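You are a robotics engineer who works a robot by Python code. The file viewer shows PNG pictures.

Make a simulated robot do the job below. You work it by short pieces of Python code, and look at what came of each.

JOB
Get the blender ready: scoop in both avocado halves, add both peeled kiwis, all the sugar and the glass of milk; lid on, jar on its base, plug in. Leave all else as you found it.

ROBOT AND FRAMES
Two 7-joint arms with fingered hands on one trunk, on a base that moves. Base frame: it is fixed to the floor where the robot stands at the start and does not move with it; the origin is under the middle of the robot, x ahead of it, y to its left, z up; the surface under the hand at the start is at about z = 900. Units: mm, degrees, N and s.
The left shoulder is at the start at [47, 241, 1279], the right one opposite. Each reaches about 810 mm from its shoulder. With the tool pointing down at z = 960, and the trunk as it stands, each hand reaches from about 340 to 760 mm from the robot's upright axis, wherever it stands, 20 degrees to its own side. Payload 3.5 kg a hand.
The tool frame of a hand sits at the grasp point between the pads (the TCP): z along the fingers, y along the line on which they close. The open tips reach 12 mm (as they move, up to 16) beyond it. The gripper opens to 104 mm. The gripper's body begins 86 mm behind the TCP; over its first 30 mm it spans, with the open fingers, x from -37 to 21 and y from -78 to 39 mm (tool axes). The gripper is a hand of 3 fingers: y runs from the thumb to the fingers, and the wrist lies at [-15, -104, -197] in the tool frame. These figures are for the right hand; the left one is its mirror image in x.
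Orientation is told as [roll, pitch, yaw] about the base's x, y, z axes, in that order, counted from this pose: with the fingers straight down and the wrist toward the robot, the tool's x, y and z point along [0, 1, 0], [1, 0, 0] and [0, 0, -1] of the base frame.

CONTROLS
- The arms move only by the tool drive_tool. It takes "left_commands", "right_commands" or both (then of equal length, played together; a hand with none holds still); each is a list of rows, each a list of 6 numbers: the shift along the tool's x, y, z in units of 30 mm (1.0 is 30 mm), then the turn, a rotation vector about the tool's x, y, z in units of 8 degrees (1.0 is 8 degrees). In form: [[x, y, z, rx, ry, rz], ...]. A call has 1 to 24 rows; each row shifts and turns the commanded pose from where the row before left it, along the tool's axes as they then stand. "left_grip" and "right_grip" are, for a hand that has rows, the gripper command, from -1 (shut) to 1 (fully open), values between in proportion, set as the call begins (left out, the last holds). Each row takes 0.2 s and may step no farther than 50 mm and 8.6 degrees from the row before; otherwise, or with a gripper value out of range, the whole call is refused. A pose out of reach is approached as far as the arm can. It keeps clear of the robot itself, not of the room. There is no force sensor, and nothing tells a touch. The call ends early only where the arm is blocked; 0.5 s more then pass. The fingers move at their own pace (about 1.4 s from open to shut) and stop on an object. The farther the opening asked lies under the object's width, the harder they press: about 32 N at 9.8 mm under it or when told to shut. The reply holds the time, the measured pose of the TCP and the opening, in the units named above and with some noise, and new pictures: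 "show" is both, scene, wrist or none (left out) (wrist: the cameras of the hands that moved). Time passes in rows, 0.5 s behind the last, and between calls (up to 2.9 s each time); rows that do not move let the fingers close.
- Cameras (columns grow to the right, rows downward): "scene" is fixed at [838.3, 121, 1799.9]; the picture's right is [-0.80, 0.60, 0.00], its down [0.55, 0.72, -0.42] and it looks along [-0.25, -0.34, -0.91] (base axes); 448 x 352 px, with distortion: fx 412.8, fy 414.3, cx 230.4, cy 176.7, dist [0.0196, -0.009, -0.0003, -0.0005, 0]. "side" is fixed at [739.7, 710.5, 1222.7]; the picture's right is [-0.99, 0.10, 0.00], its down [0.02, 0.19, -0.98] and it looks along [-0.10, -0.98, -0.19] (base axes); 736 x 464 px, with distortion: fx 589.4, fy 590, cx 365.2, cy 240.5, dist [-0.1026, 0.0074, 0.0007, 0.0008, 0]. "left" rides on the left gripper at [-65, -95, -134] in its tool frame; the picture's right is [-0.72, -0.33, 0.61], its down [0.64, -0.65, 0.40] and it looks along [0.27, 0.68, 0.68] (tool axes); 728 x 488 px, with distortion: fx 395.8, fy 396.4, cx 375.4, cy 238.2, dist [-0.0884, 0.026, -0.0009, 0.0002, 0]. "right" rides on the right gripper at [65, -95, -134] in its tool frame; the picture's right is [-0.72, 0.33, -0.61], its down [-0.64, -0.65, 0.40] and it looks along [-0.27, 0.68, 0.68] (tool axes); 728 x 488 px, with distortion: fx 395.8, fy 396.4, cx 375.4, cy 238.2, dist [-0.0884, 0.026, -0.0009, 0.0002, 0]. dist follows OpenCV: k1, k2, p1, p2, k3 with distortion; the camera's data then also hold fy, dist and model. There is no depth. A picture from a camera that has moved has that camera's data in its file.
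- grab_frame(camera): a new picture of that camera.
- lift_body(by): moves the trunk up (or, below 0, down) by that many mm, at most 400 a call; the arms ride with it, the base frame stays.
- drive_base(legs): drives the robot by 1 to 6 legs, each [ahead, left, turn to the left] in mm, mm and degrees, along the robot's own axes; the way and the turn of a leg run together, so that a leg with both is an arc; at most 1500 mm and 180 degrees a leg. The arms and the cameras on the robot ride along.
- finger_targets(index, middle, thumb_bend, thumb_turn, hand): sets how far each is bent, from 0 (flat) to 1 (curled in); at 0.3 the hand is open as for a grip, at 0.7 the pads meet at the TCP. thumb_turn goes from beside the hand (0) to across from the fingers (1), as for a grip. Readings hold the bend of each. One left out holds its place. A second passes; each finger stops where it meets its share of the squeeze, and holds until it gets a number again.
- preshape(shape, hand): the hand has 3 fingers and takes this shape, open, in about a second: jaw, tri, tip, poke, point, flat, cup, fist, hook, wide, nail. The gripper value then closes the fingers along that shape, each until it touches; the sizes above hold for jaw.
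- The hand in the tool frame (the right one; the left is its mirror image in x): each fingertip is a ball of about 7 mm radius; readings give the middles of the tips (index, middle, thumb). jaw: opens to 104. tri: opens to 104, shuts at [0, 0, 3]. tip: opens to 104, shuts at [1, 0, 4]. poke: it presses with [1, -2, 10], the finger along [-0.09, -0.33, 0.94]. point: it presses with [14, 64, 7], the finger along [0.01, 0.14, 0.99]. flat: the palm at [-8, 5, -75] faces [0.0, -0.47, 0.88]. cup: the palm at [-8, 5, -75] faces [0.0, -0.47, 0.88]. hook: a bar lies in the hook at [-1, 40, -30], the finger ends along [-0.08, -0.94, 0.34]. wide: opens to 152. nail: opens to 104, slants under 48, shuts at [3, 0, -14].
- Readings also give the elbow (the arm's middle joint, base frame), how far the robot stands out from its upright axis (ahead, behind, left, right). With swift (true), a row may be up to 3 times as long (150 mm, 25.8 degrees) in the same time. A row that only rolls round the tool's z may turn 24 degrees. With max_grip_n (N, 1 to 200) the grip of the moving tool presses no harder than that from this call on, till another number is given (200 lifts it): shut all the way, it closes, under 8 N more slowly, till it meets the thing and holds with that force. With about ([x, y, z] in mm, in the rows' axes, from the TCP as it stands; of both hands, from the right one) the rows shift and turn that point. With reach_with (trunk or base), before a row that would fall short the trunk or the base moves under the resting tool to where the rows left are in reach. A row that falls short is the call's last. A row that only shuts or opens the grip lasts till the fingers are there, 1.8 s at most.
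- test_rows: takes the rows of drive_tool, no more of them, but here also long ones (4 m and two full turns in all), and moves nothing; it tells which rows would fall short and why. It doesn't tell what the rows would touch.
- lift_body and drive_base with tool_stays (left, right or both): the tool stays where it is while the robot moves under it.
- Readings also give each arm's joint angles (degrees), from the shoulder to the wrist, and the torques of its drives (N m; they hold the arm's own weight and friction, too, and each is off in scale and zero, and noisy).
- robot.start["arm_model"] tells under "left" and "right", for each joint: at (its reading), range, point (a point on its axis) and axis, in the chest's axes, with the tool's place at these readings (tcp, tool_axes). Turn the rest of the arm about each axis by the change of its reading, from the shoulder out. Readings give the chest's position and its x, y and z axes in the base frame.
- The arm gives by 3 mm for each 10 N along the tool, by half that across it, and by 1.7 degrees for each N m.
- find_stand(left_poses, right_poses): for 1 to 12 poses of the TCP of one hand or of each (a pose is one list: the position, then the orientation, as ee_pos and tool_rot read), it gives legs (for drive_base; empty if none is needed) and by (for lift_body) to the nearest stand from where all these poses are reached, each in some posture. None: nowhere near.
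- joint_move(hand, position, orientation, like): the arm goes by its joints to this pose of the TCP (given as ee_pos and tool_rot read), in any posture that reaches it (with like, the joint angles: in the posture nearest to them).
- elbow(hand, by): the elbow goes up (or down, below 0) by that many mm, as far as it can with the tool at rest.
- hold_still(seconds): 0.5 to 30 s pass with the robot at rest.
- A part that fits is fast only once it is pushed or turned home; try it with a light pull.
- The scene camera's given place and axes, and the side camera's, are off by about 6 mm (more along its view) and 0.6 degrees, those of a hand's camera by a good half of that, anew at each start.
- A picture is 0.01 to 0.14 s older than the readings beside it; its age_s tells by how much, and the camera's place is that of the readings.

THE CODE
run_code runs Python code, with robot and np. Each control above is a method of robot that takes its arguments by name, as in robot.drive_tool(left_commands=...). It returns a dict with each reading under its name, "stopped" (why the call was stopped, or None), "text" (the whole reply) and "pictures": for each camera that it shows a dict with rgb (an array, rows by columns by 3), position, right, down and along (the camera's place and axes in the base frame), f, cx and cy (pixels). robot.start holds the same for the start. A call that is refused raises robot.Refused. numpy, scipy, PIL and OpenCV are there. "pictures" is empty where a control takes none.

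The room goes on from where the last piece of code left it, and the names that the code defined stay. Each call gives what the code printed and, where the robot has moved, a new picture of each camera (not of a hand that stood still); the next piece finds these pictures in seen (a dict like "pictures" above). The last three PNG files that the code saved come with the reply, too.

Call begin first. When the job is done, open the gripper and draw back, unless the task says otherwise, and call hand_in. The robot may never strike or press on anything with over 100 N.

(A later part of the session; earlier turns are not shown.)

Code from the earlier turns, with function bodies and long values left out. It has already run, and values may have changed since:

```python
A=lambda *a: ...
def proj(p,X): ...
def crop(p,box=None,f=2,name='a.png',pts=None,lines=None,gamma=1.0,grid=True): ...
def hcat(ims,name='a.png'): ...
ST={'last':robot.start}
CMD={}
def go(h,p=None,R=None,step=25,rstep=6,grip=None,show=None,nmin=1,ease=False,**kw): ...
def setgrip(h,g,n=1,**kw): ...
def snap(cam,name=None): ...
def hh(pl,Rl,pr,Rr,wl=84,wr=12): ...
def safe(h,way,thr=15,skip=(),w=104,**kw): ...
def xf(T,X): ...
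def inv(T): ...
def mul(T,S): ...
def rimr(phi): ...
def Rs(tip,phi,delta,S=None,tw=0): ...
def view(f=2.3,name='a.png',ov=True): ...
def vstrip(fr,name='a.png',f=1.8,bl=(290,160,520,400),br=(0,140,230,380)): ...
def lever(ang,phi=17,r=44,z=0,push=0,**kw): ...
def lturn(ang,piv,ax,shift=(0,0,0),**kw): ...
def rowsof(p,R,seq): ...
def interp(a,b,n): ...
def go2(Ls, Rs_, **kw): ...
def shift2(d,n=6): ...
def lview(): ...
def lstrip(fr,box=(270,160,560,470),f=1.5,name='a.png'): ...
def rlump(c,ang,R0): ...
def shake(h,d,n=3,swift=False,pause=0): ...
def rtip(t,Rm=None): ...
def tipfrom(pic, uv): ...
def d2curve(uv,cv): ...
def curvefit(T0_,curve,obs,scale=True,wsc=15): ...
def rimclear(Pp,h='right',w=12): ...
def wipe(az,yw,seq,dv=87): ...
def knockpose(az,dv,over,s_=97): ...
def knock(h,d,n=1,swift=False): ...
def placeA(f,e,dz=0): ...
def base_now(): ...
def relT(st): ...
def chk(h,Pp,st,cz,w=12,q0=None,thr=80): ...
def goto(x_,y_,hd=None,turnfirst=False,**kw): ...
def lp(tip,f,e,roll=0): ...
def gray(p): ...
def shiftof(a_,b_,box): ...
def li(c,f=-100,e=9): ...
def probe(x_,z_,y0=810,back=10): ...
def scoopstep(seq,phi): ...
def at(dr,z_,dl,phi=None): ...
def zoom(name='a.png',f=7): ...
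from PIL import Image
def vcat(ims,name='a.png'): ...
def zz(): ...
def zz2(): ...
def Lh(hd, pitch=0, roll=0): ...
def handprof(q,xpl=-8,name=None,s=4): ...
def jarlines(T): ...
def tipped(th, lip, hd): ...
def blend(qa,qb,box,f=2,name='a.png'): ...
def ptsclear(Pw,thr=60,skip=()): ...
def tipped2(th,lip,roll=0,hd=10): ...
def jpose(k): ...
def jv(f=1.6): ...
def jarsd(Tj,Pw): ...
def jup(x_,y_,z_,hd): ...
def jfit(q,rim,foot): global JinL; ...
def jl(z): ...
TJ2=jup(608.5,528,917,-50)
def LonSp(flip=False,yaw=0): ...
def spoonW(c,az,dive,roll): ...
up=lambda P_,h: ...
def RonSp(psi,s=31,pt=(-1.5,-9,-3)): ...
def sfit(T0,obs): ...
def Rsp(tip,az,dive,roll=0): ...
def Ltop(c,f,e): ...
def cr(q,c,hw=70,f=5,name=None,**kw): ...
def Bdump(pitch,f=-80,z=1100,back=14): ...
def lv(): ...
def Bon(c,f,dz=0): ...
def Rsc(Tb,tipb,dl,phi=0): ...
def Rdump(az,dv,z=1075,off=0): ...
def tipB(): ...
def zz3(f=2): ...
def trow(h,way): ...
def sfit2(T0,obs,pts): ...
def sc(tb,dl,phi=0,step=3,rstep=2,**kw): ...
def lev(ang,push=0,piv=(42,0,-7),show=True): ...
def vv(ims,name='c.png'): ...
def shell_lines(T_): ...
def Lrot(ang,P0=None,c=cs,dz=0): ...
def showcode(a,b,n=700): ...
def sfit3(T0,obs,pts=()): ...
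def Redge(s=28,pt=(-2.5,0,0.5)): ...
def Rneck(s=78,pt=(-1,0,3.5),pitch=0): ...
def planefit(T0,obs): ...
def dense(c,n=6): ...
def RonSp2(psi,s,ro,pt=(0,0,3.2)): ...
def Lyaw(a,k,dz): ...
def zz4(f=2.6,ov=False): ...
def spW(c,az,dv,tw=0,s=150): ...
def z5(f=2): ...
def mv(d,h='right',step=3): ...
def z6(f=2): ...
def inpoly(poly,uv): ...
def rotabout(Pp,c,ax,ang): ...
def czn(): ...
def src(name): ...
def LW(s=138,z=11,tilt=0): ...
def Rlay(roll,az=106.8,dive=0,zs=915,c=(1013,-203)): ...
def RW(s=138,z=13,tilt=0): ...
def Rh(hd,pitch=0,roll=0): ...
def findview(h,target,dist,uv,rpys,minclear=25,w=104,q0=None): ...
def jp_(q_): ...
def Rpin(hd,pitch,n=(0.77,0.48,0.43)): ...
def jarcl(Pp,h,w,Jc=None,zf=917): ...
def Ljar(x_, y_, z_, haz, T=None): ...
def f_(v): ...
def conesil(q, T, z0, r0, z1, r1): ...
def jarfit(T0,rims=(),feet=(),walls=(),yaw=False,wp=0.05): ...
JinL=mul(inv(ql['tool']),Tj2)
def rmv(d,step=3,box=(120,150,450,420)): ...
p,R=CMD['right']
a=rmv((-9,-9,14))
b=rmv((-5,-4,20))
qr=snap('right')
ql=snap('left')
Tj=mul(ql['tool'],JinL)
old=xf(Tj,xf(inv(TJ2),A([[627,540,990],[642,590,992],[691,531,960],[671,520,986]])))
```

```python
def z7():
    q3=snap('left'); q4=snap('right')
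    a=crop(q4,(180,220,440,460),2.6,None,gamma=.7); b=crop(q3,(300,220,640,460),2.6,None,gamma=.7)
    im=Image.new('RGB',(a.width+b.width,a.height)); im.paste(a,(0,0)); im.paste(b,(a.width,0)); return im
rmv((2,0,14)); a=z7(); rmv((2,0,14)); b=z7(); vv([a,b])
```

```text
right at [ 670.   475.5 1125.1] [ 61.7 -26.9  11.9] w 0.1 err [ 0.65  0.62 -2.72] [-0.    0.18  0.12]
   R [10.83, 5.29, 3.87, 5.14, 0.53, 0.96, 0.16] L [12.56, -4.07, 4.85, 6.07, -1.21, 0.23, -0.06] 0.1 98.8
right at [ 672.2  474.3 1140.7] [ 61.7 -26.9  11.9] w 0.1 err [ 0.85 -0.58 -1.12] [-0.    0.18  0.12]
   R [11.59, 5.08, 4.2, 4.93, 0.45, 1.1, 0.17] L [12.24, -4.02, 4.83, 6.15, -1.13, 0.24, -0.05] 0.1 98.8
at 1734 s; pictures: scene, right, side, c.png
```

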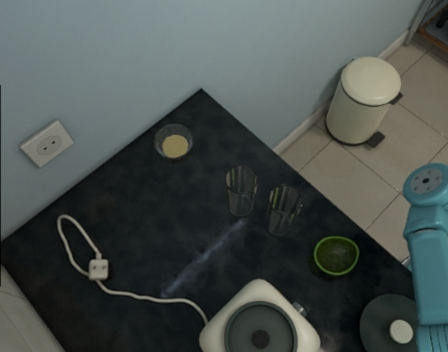

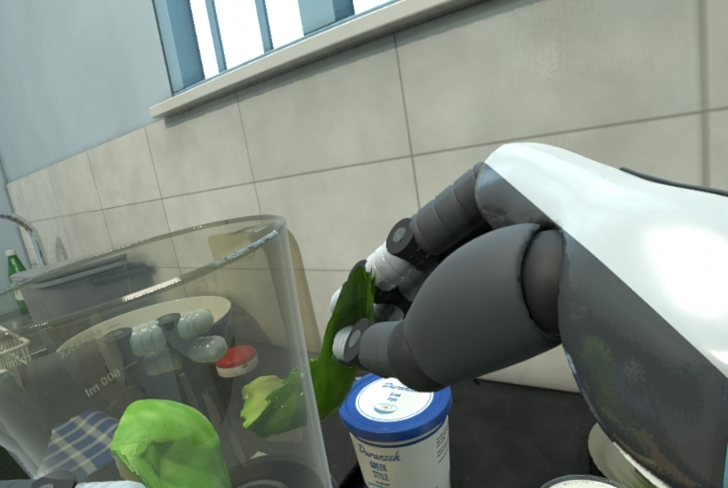

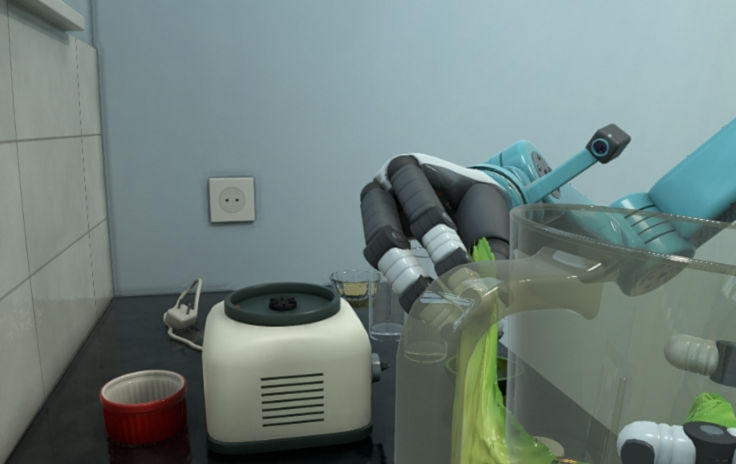

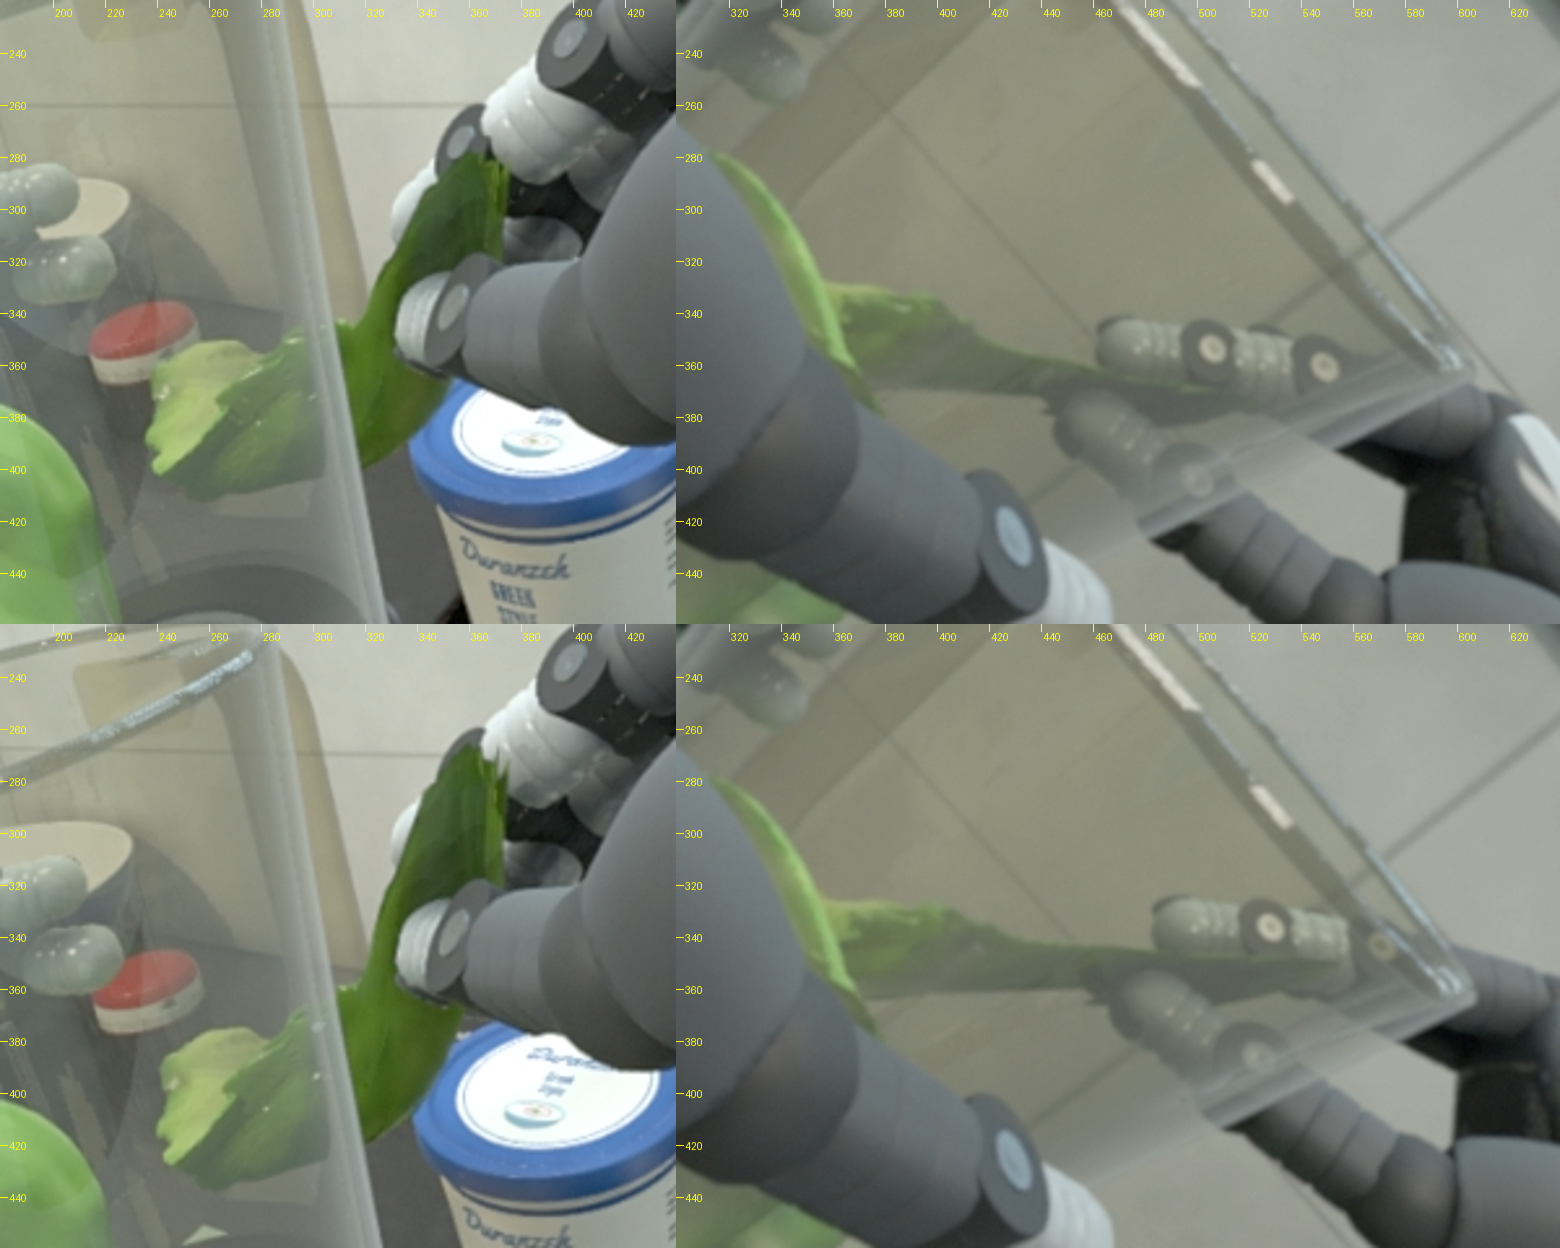

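```python
def z7():
    q3=snap('left'); q4=snap('right')
    a=crop(q4,(180,220,440,488),2.4,None,gamma=.7); b=crop(q3,(300,190,680,458),2.4,None,gamma=.7)
    im=Image.new('RGB',(a.width+b.width,a.height)); im.paste(a,(0,0)); im.paste(b,(a.width,0)); return im
rmv((2,2,15)); a=z7(); rmv((2,2,15)); b=z7(); vv([a,b])
```

```text
right at [ 674.1  476.5 1155.7] [ 61.7 -26.8  12. ] w 0.1 err [ 0.75 -0.38 -1.12] [-0.03  0.28  0.22]
   R [12.1, 5.07, 4.25, 4.39, 0.49, 1.26, 0.14] L [12.54, -4.44, 4.9, 6.48, -1.14, 0.33, -0.02] 0.1 98.8
right at [ 676.2  477.6 1170.9] [ 61.7 -26.8  12. ] w 0.1 err [ 0.85 -1.28 -0.92] [-0.03  0.28  0.22]
   R [12.32, 4.03, 4.37, 4.27, 0.44, 1.38, 0.08] L [12.36, -4.01, 4.49, 6.46, -1.11, 0.34, -0.06] 0.1 98.8
at 1737 s; pictures: scene, right, side, c.png
```

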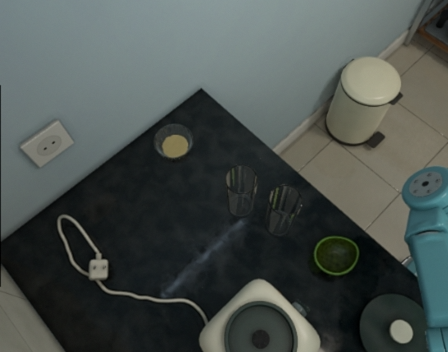

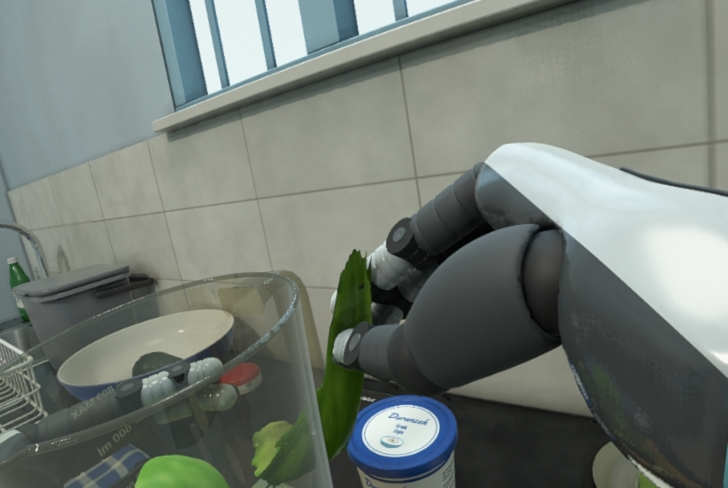

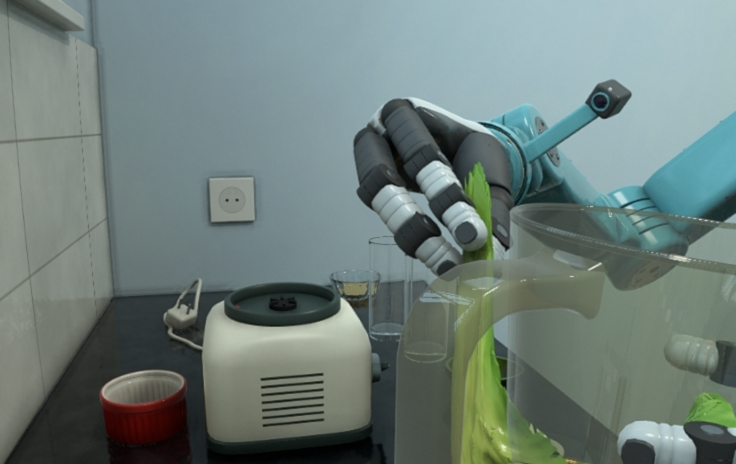

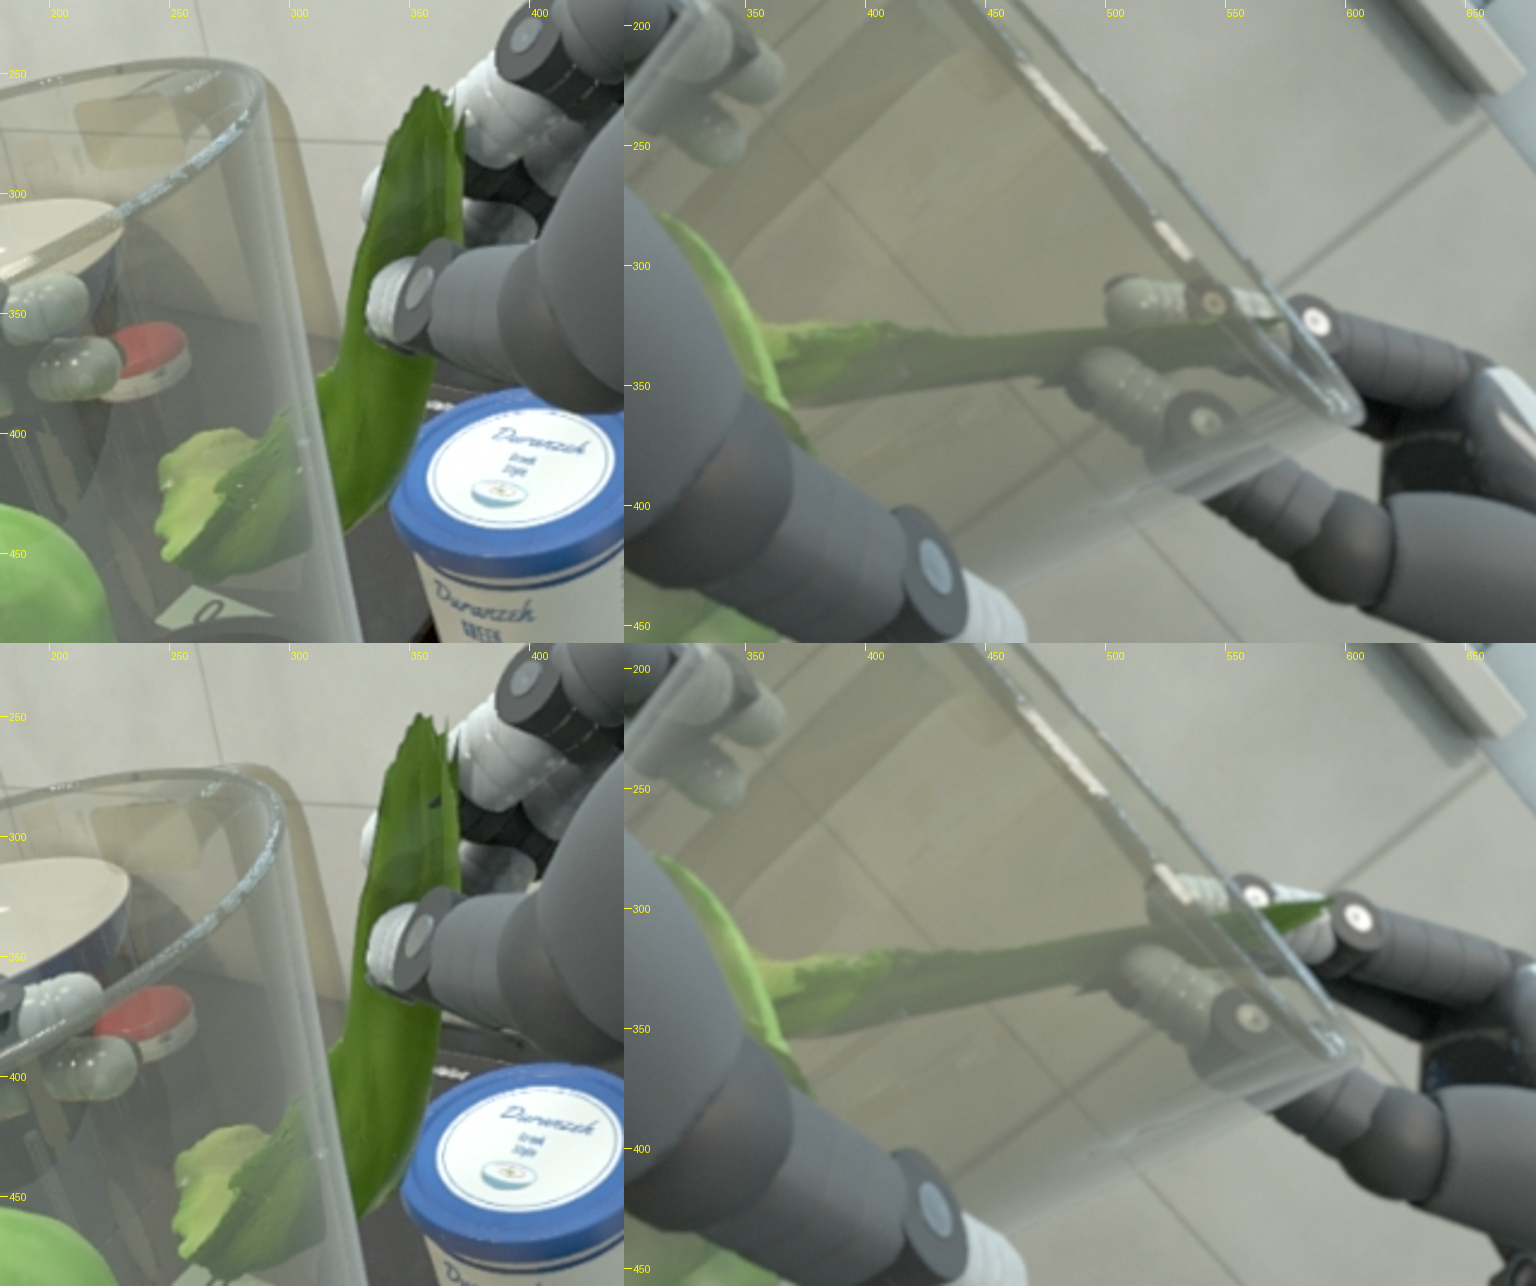

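```python
def z8():
    q3=snap('left'); q4=snap('right')
    a=crop(q4,(140,160,440,460),2.2,None,gamma=.7); b=crop(q3,(280,188,680,488),2.2,None,gamma=.7)
    im=Image.new('RGB',(a.width+b.width,a.height)); im.paste(a,(0,0)); im.paste(b,(a.width,0)); return im
p,R=CMD['right']
def rto(pt,step=5):
    safe('right',[(A(pt),CMD['right'][1])],thr=10,w=10,skip=('jar',),step=step); r=ST['last']; print('   R',r['right_joint torques'],'L',r['left_joint torques'],r['right_gripper_width'],r['left_gripper_width'])
rto((684,435,1140)); a=z8(); rto((688,405,1100)); b=z8(); vv([a,b])
```

```text
right at [ 685.1  434.2 1138.3] [ 61.7 -26.8  11.8] w 0.1 err [ 1.1 -0.8 -1.7] [-0.03  0.28  0.02]
   R [9.79, 6.01, 5.0, 3.54, 0.39, 0.82, 0.03] L [13.31, -3.04, 5.96, 6.86, -1.39, -0.07, 0.0] 0.1 98.8
right at [ 689.3  406.4 1097.5] [ 61.7 -26.8  11.8] w 0.1 err [ 1.3  1.4 -2.5] [-0.03  0.28  0.02]
   R [9.01, 6.64, 4.4, 3.24, 0.39, 0.55, -0.06] L [13.87, -3.36, 6.55, 7.13, -1.62, -0.15, 0.11] 0.1 98.8
at 1746 s; pictures: scene, right, side, c.png
```

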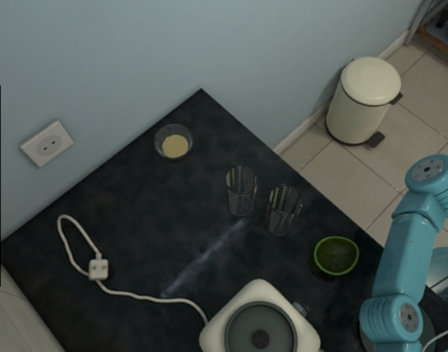

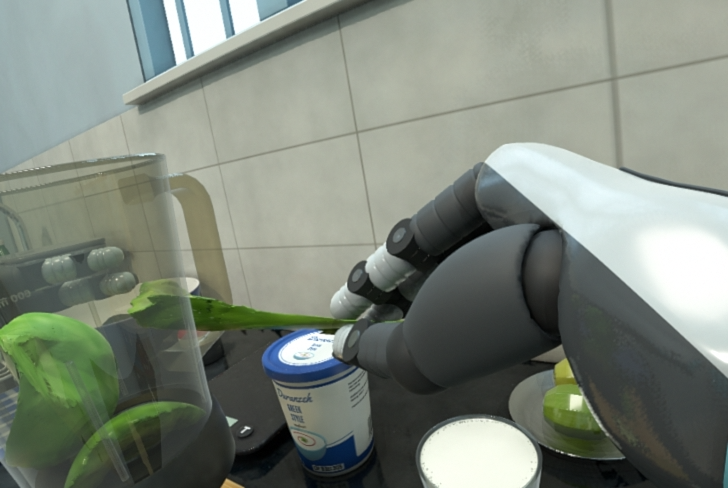

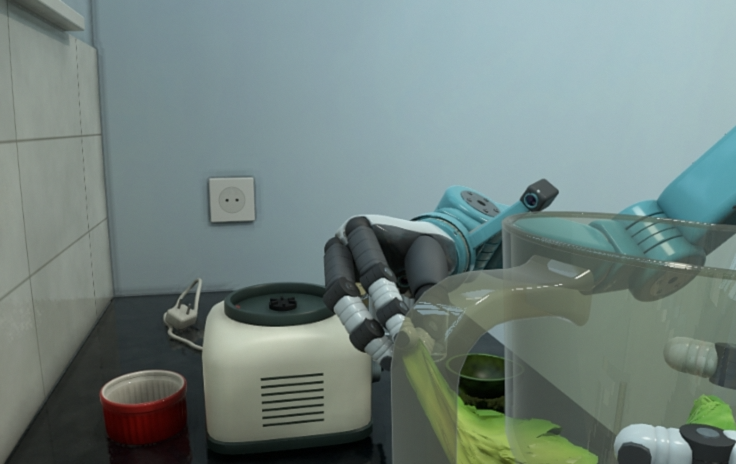

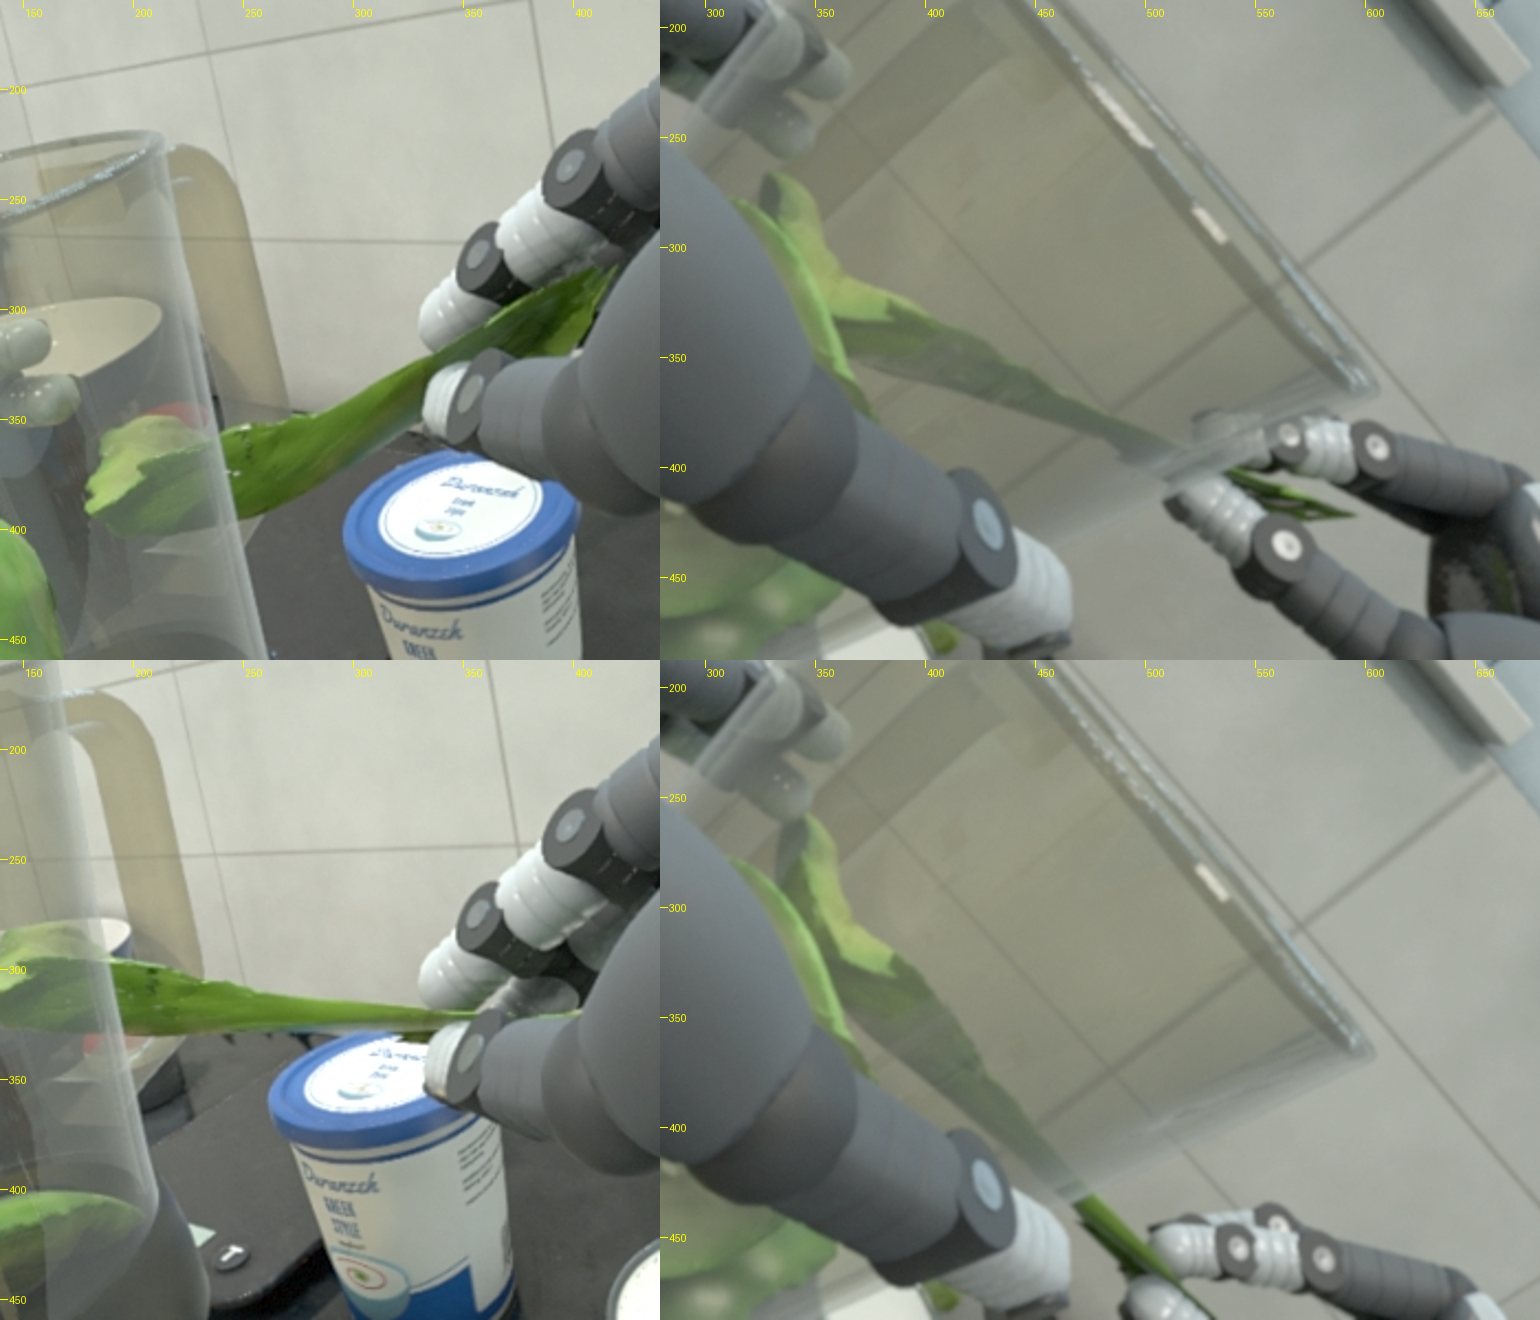

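```python
def z9():
    q3=snap('left'); q4=snap('right')
    a=crop(q4,(0,160,420,460),2,None,gamma=.7); b=crop(q3,(280,188,600,488),2,None,gamma=.7)
    im=Image.new('RGB',(a.width+b.width,a.height)); im.paste(a,(0,0)); im.paste(b,(a.width,0)); return im
rto((745,425,1100),7); a=z9(); rto((790,480,1100),7); b=z9(); vv([a,b])
```

```text
right at [ 745.2  424.5 1099.2] [ 61.8 -26.7  11.9] w 0.1 err [ 0.2 -0.5 -0.8] [0.04 0.4  0.17]
   R [12.15, 5.89, 3.25, 4.13, 0.28, 0.95, 0.02] L [13.35, -4.55, 5.36, 7.44, -1.53, 0.33, 0.09] 0.1 98.8
right at [ 790.8  479.5 1097.8] [ 61.8 -26.7  12.2] w 0.1 err [ 0.8 -0.5 -2.2] [0.04 0.4  0.47]
   R [14.86, 3.11, 2.39, 5.01, 0.42, 1.0, 0.02] L [12.97, -5.69, 4.49, 7.83, -1.38, 0.92, 0.13] 0.1 98.8
at 1750 s; pictures: scene, right, side, c.png
```

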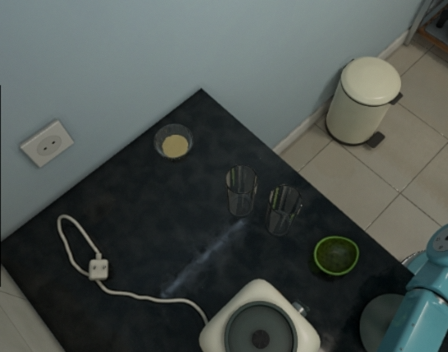

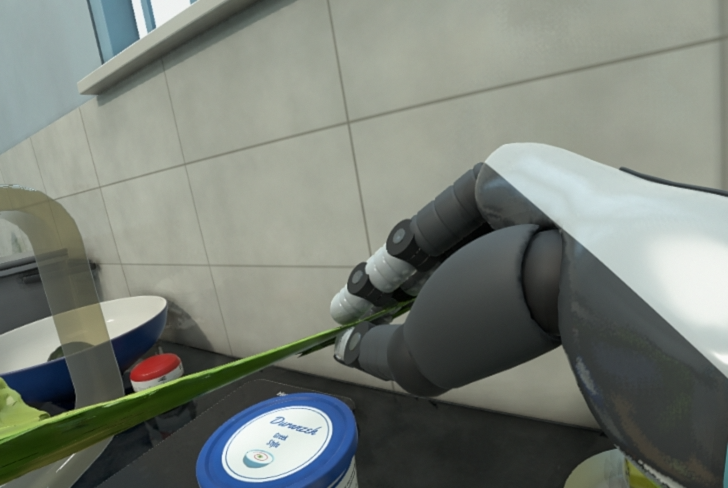

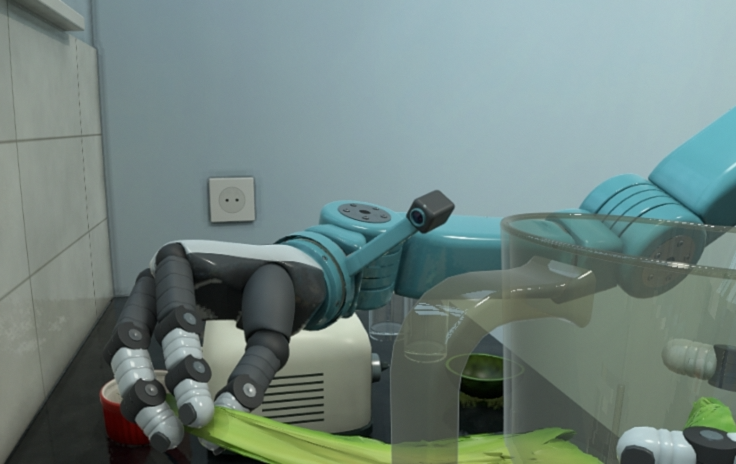

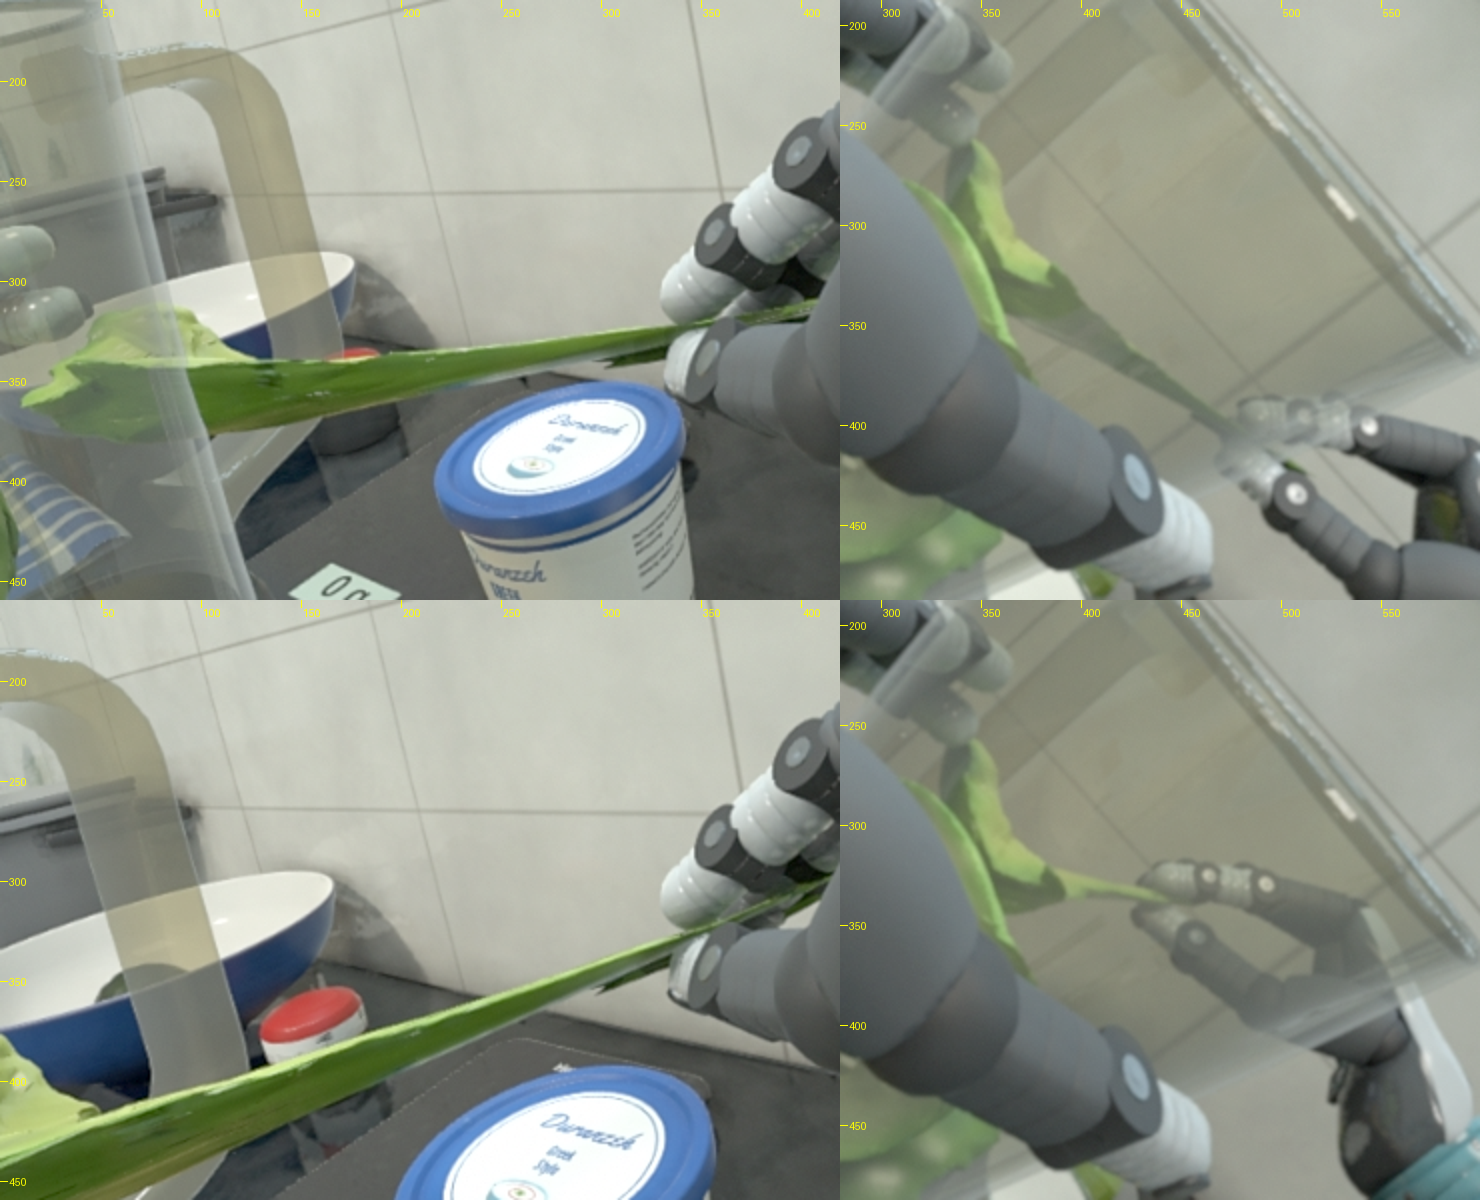

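```python
rto((745,430,1105),9); rto((688,408,1100),9); a=z8()
rto((682,440,1165),9); rto((680,485,1200),7); b=z8()
rto((682,440,1165),9); rto((686,405,1100),9); c_=z8(); vv([a,b,c_])
```

```text
right at [ 745.9  431.3 1103.3] [ 61.7 -26.8  11.8] w 0.1 err [ 0.9  1.3 -1.7] [-0.03  0.28  0.02]
   R [12.29, 5.25, 2.9, 4.33, 0.54, 0.59, -0.01] L [13.79, -4.02, 5.83, 7.08, -1.42, 0.16, 0.07] 0.1 98.8
right at [ 688.8  407.1 1098.9] [ 61.8 -26.8  11.7] w 0.1 err [ 0.8 -0.9 -1.1] [ 0.06  0.3  -0.03]
   R [9.1, 6.57, 3.98, 4.3, 0.54, 0.35, -0.06] L [14.7, -3.58, 6.36, 6.63, -1.51, 0.0, 0.05] 0.1 98.8
right at [ 684.3  439.9 1161.6] [ 61.6 -26.8  11.8] w 0.1 err [ 2.3 -0.1 -3.4] [-0.11  0.26 -0.02]
   R [10.44, 5.23, 3.88, 3.96, 0.39, 0.81, 0.12] L [13.29, -4.87, 5.14, 6.49, -1.38, 0.35, 0.03] 0.1 98.8
right at [ 681.2  483.7 1197.4] [ 61.5 -26.8  11.9] w 0.1 err [ 1.2 -1.3 -2.6] [-0.2   0.24  0.03]
   R [12.06, 3.94, 3.62, 4.94, 0.39, 1.0, 0.18] L [13.1, -5.58, 4.29, 7.42, -1.26, 0.78, -0.03] 0.1 98.8
right at [ 683.2  439.6 1163.8] [ 61.7 -26.9  11.8] w 0.1 err [ 1.2 -0.4 -1.2] [-0.    0.18  0.02]
   R [10.79, 5.45, 3.73, 3.5, 0.4, 0.7, -0.02] L [13.43, -4.41, 5.57, 6.9, -1.36, 0.22, 0.08] 0.1 98.8
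right at [ 687.8  404.4 1097.8] [ 61.8 -26.9  11.7] w 0.1 err [ 1.8 -0.6 -2.2] [ 0.08  0.2  -0.03]
   R [8.8, 6.41, 4.11, 3.73, 0.38, 0.37, -0.06] L [14.3, -4.04, 6.15, 6.83, -1.55, 0.03, 0.11] 0.1 98.8
at 1763 s; pictures: scene, right, side, c.png
```

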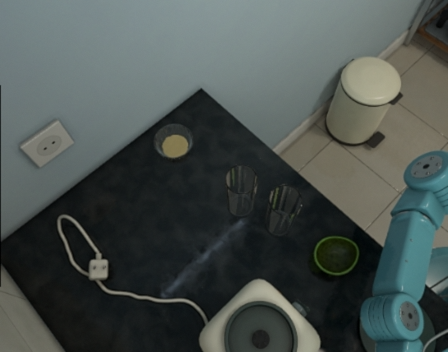

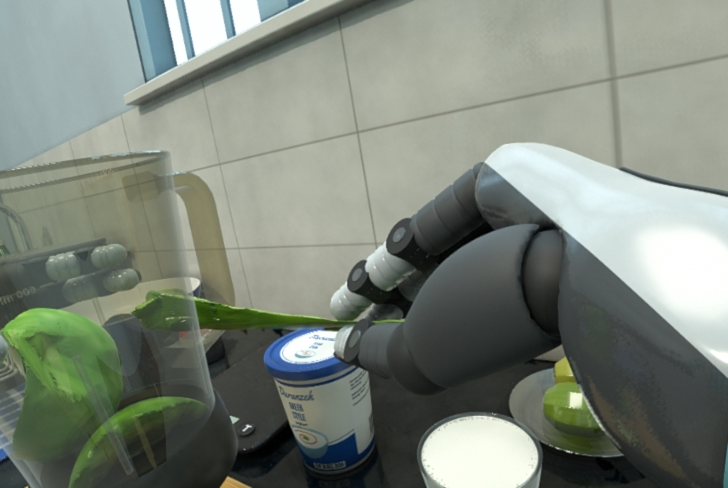

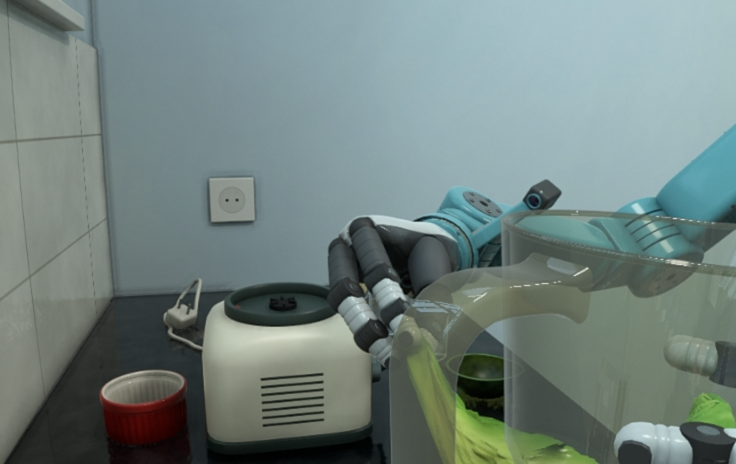

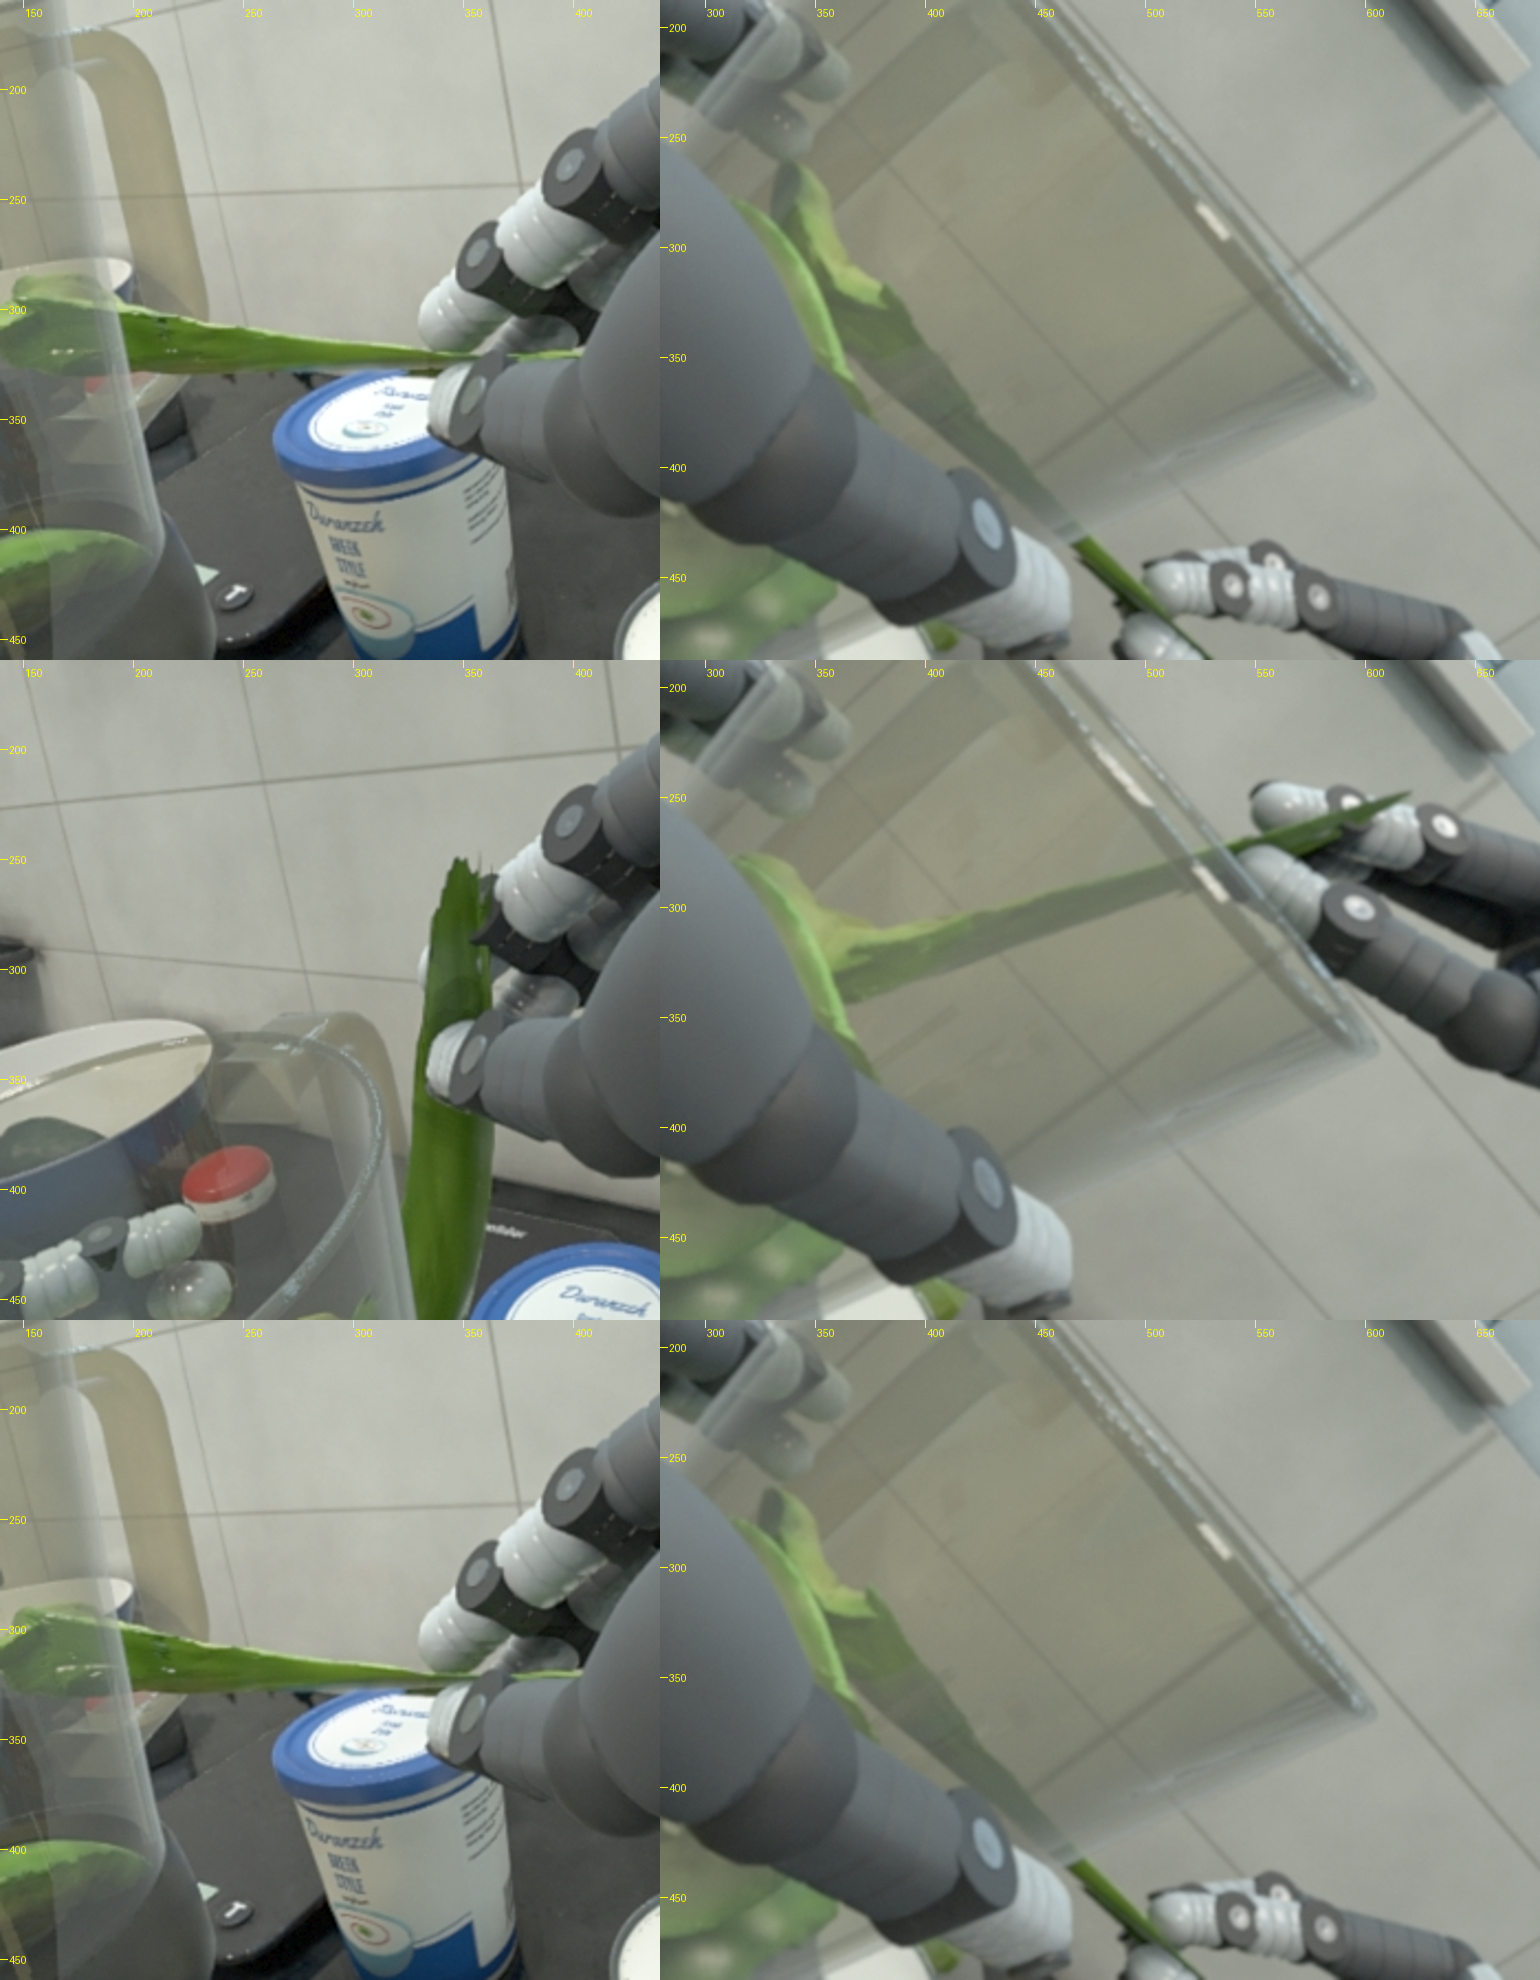

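```python
rto((690,470,1078),7); a=z8(); rto((692,503,1068),5)
setgrip('right',30/52-1,3); p,R=CMD['right']; rto(p-R[:,2]*45+A(8,0,0),6); b=z8(); vv([a,b])
```

```text
right at [ 691.6  467.3 1076.1] [ 61.7 -26.9  11.8] w 0.1 err [ 1.6 -2.7 -1.9] [-0.    0.18  0.02]
   R [11.05, 2.86, 1.75, 5.65, 0.5, 0.01, 0.06] L [13.49, -6.35, 4.05, 8.07, -1.31, 1.21, 0.14] 0.1 98.8
right at [ 695.7  499.2 1066.8] [ 61.7 -26.9  11.7] w 0.1 err [ 3.7 -3.8 -1.2] [-0.    0.18 -0.08]
   R [10.7, -0.13, 0.68, 6.53, 1.02, -0.44, 0.07] L [13.53, -7.28, 3.26, 7.99, -0.97, 1.71, 0.2] 0.1 98.7
right at [ 693.8  502.8 1067. ] [ 61.7 -27.   11.8] w 29.5 err [ 1.8 -0.2 -1. ] [0.02 0.08 0.02]
right at [ 700.4  461.9 1084.5] [ 61.7 -27.   11.8] w 29.5 err [ 1.82 -0.34 -2.52] [0.02 0.08 0.02]
   R [10.19, 4.3, 3.11, 4.48, 0.52, 0.42, -0.02] L [14.18, -4.45, 5.42, 7.31, -1.42, 0.45, 0.04] 29.5 98.7
at 1770 s; pictures: scene, right, side, c.png
```

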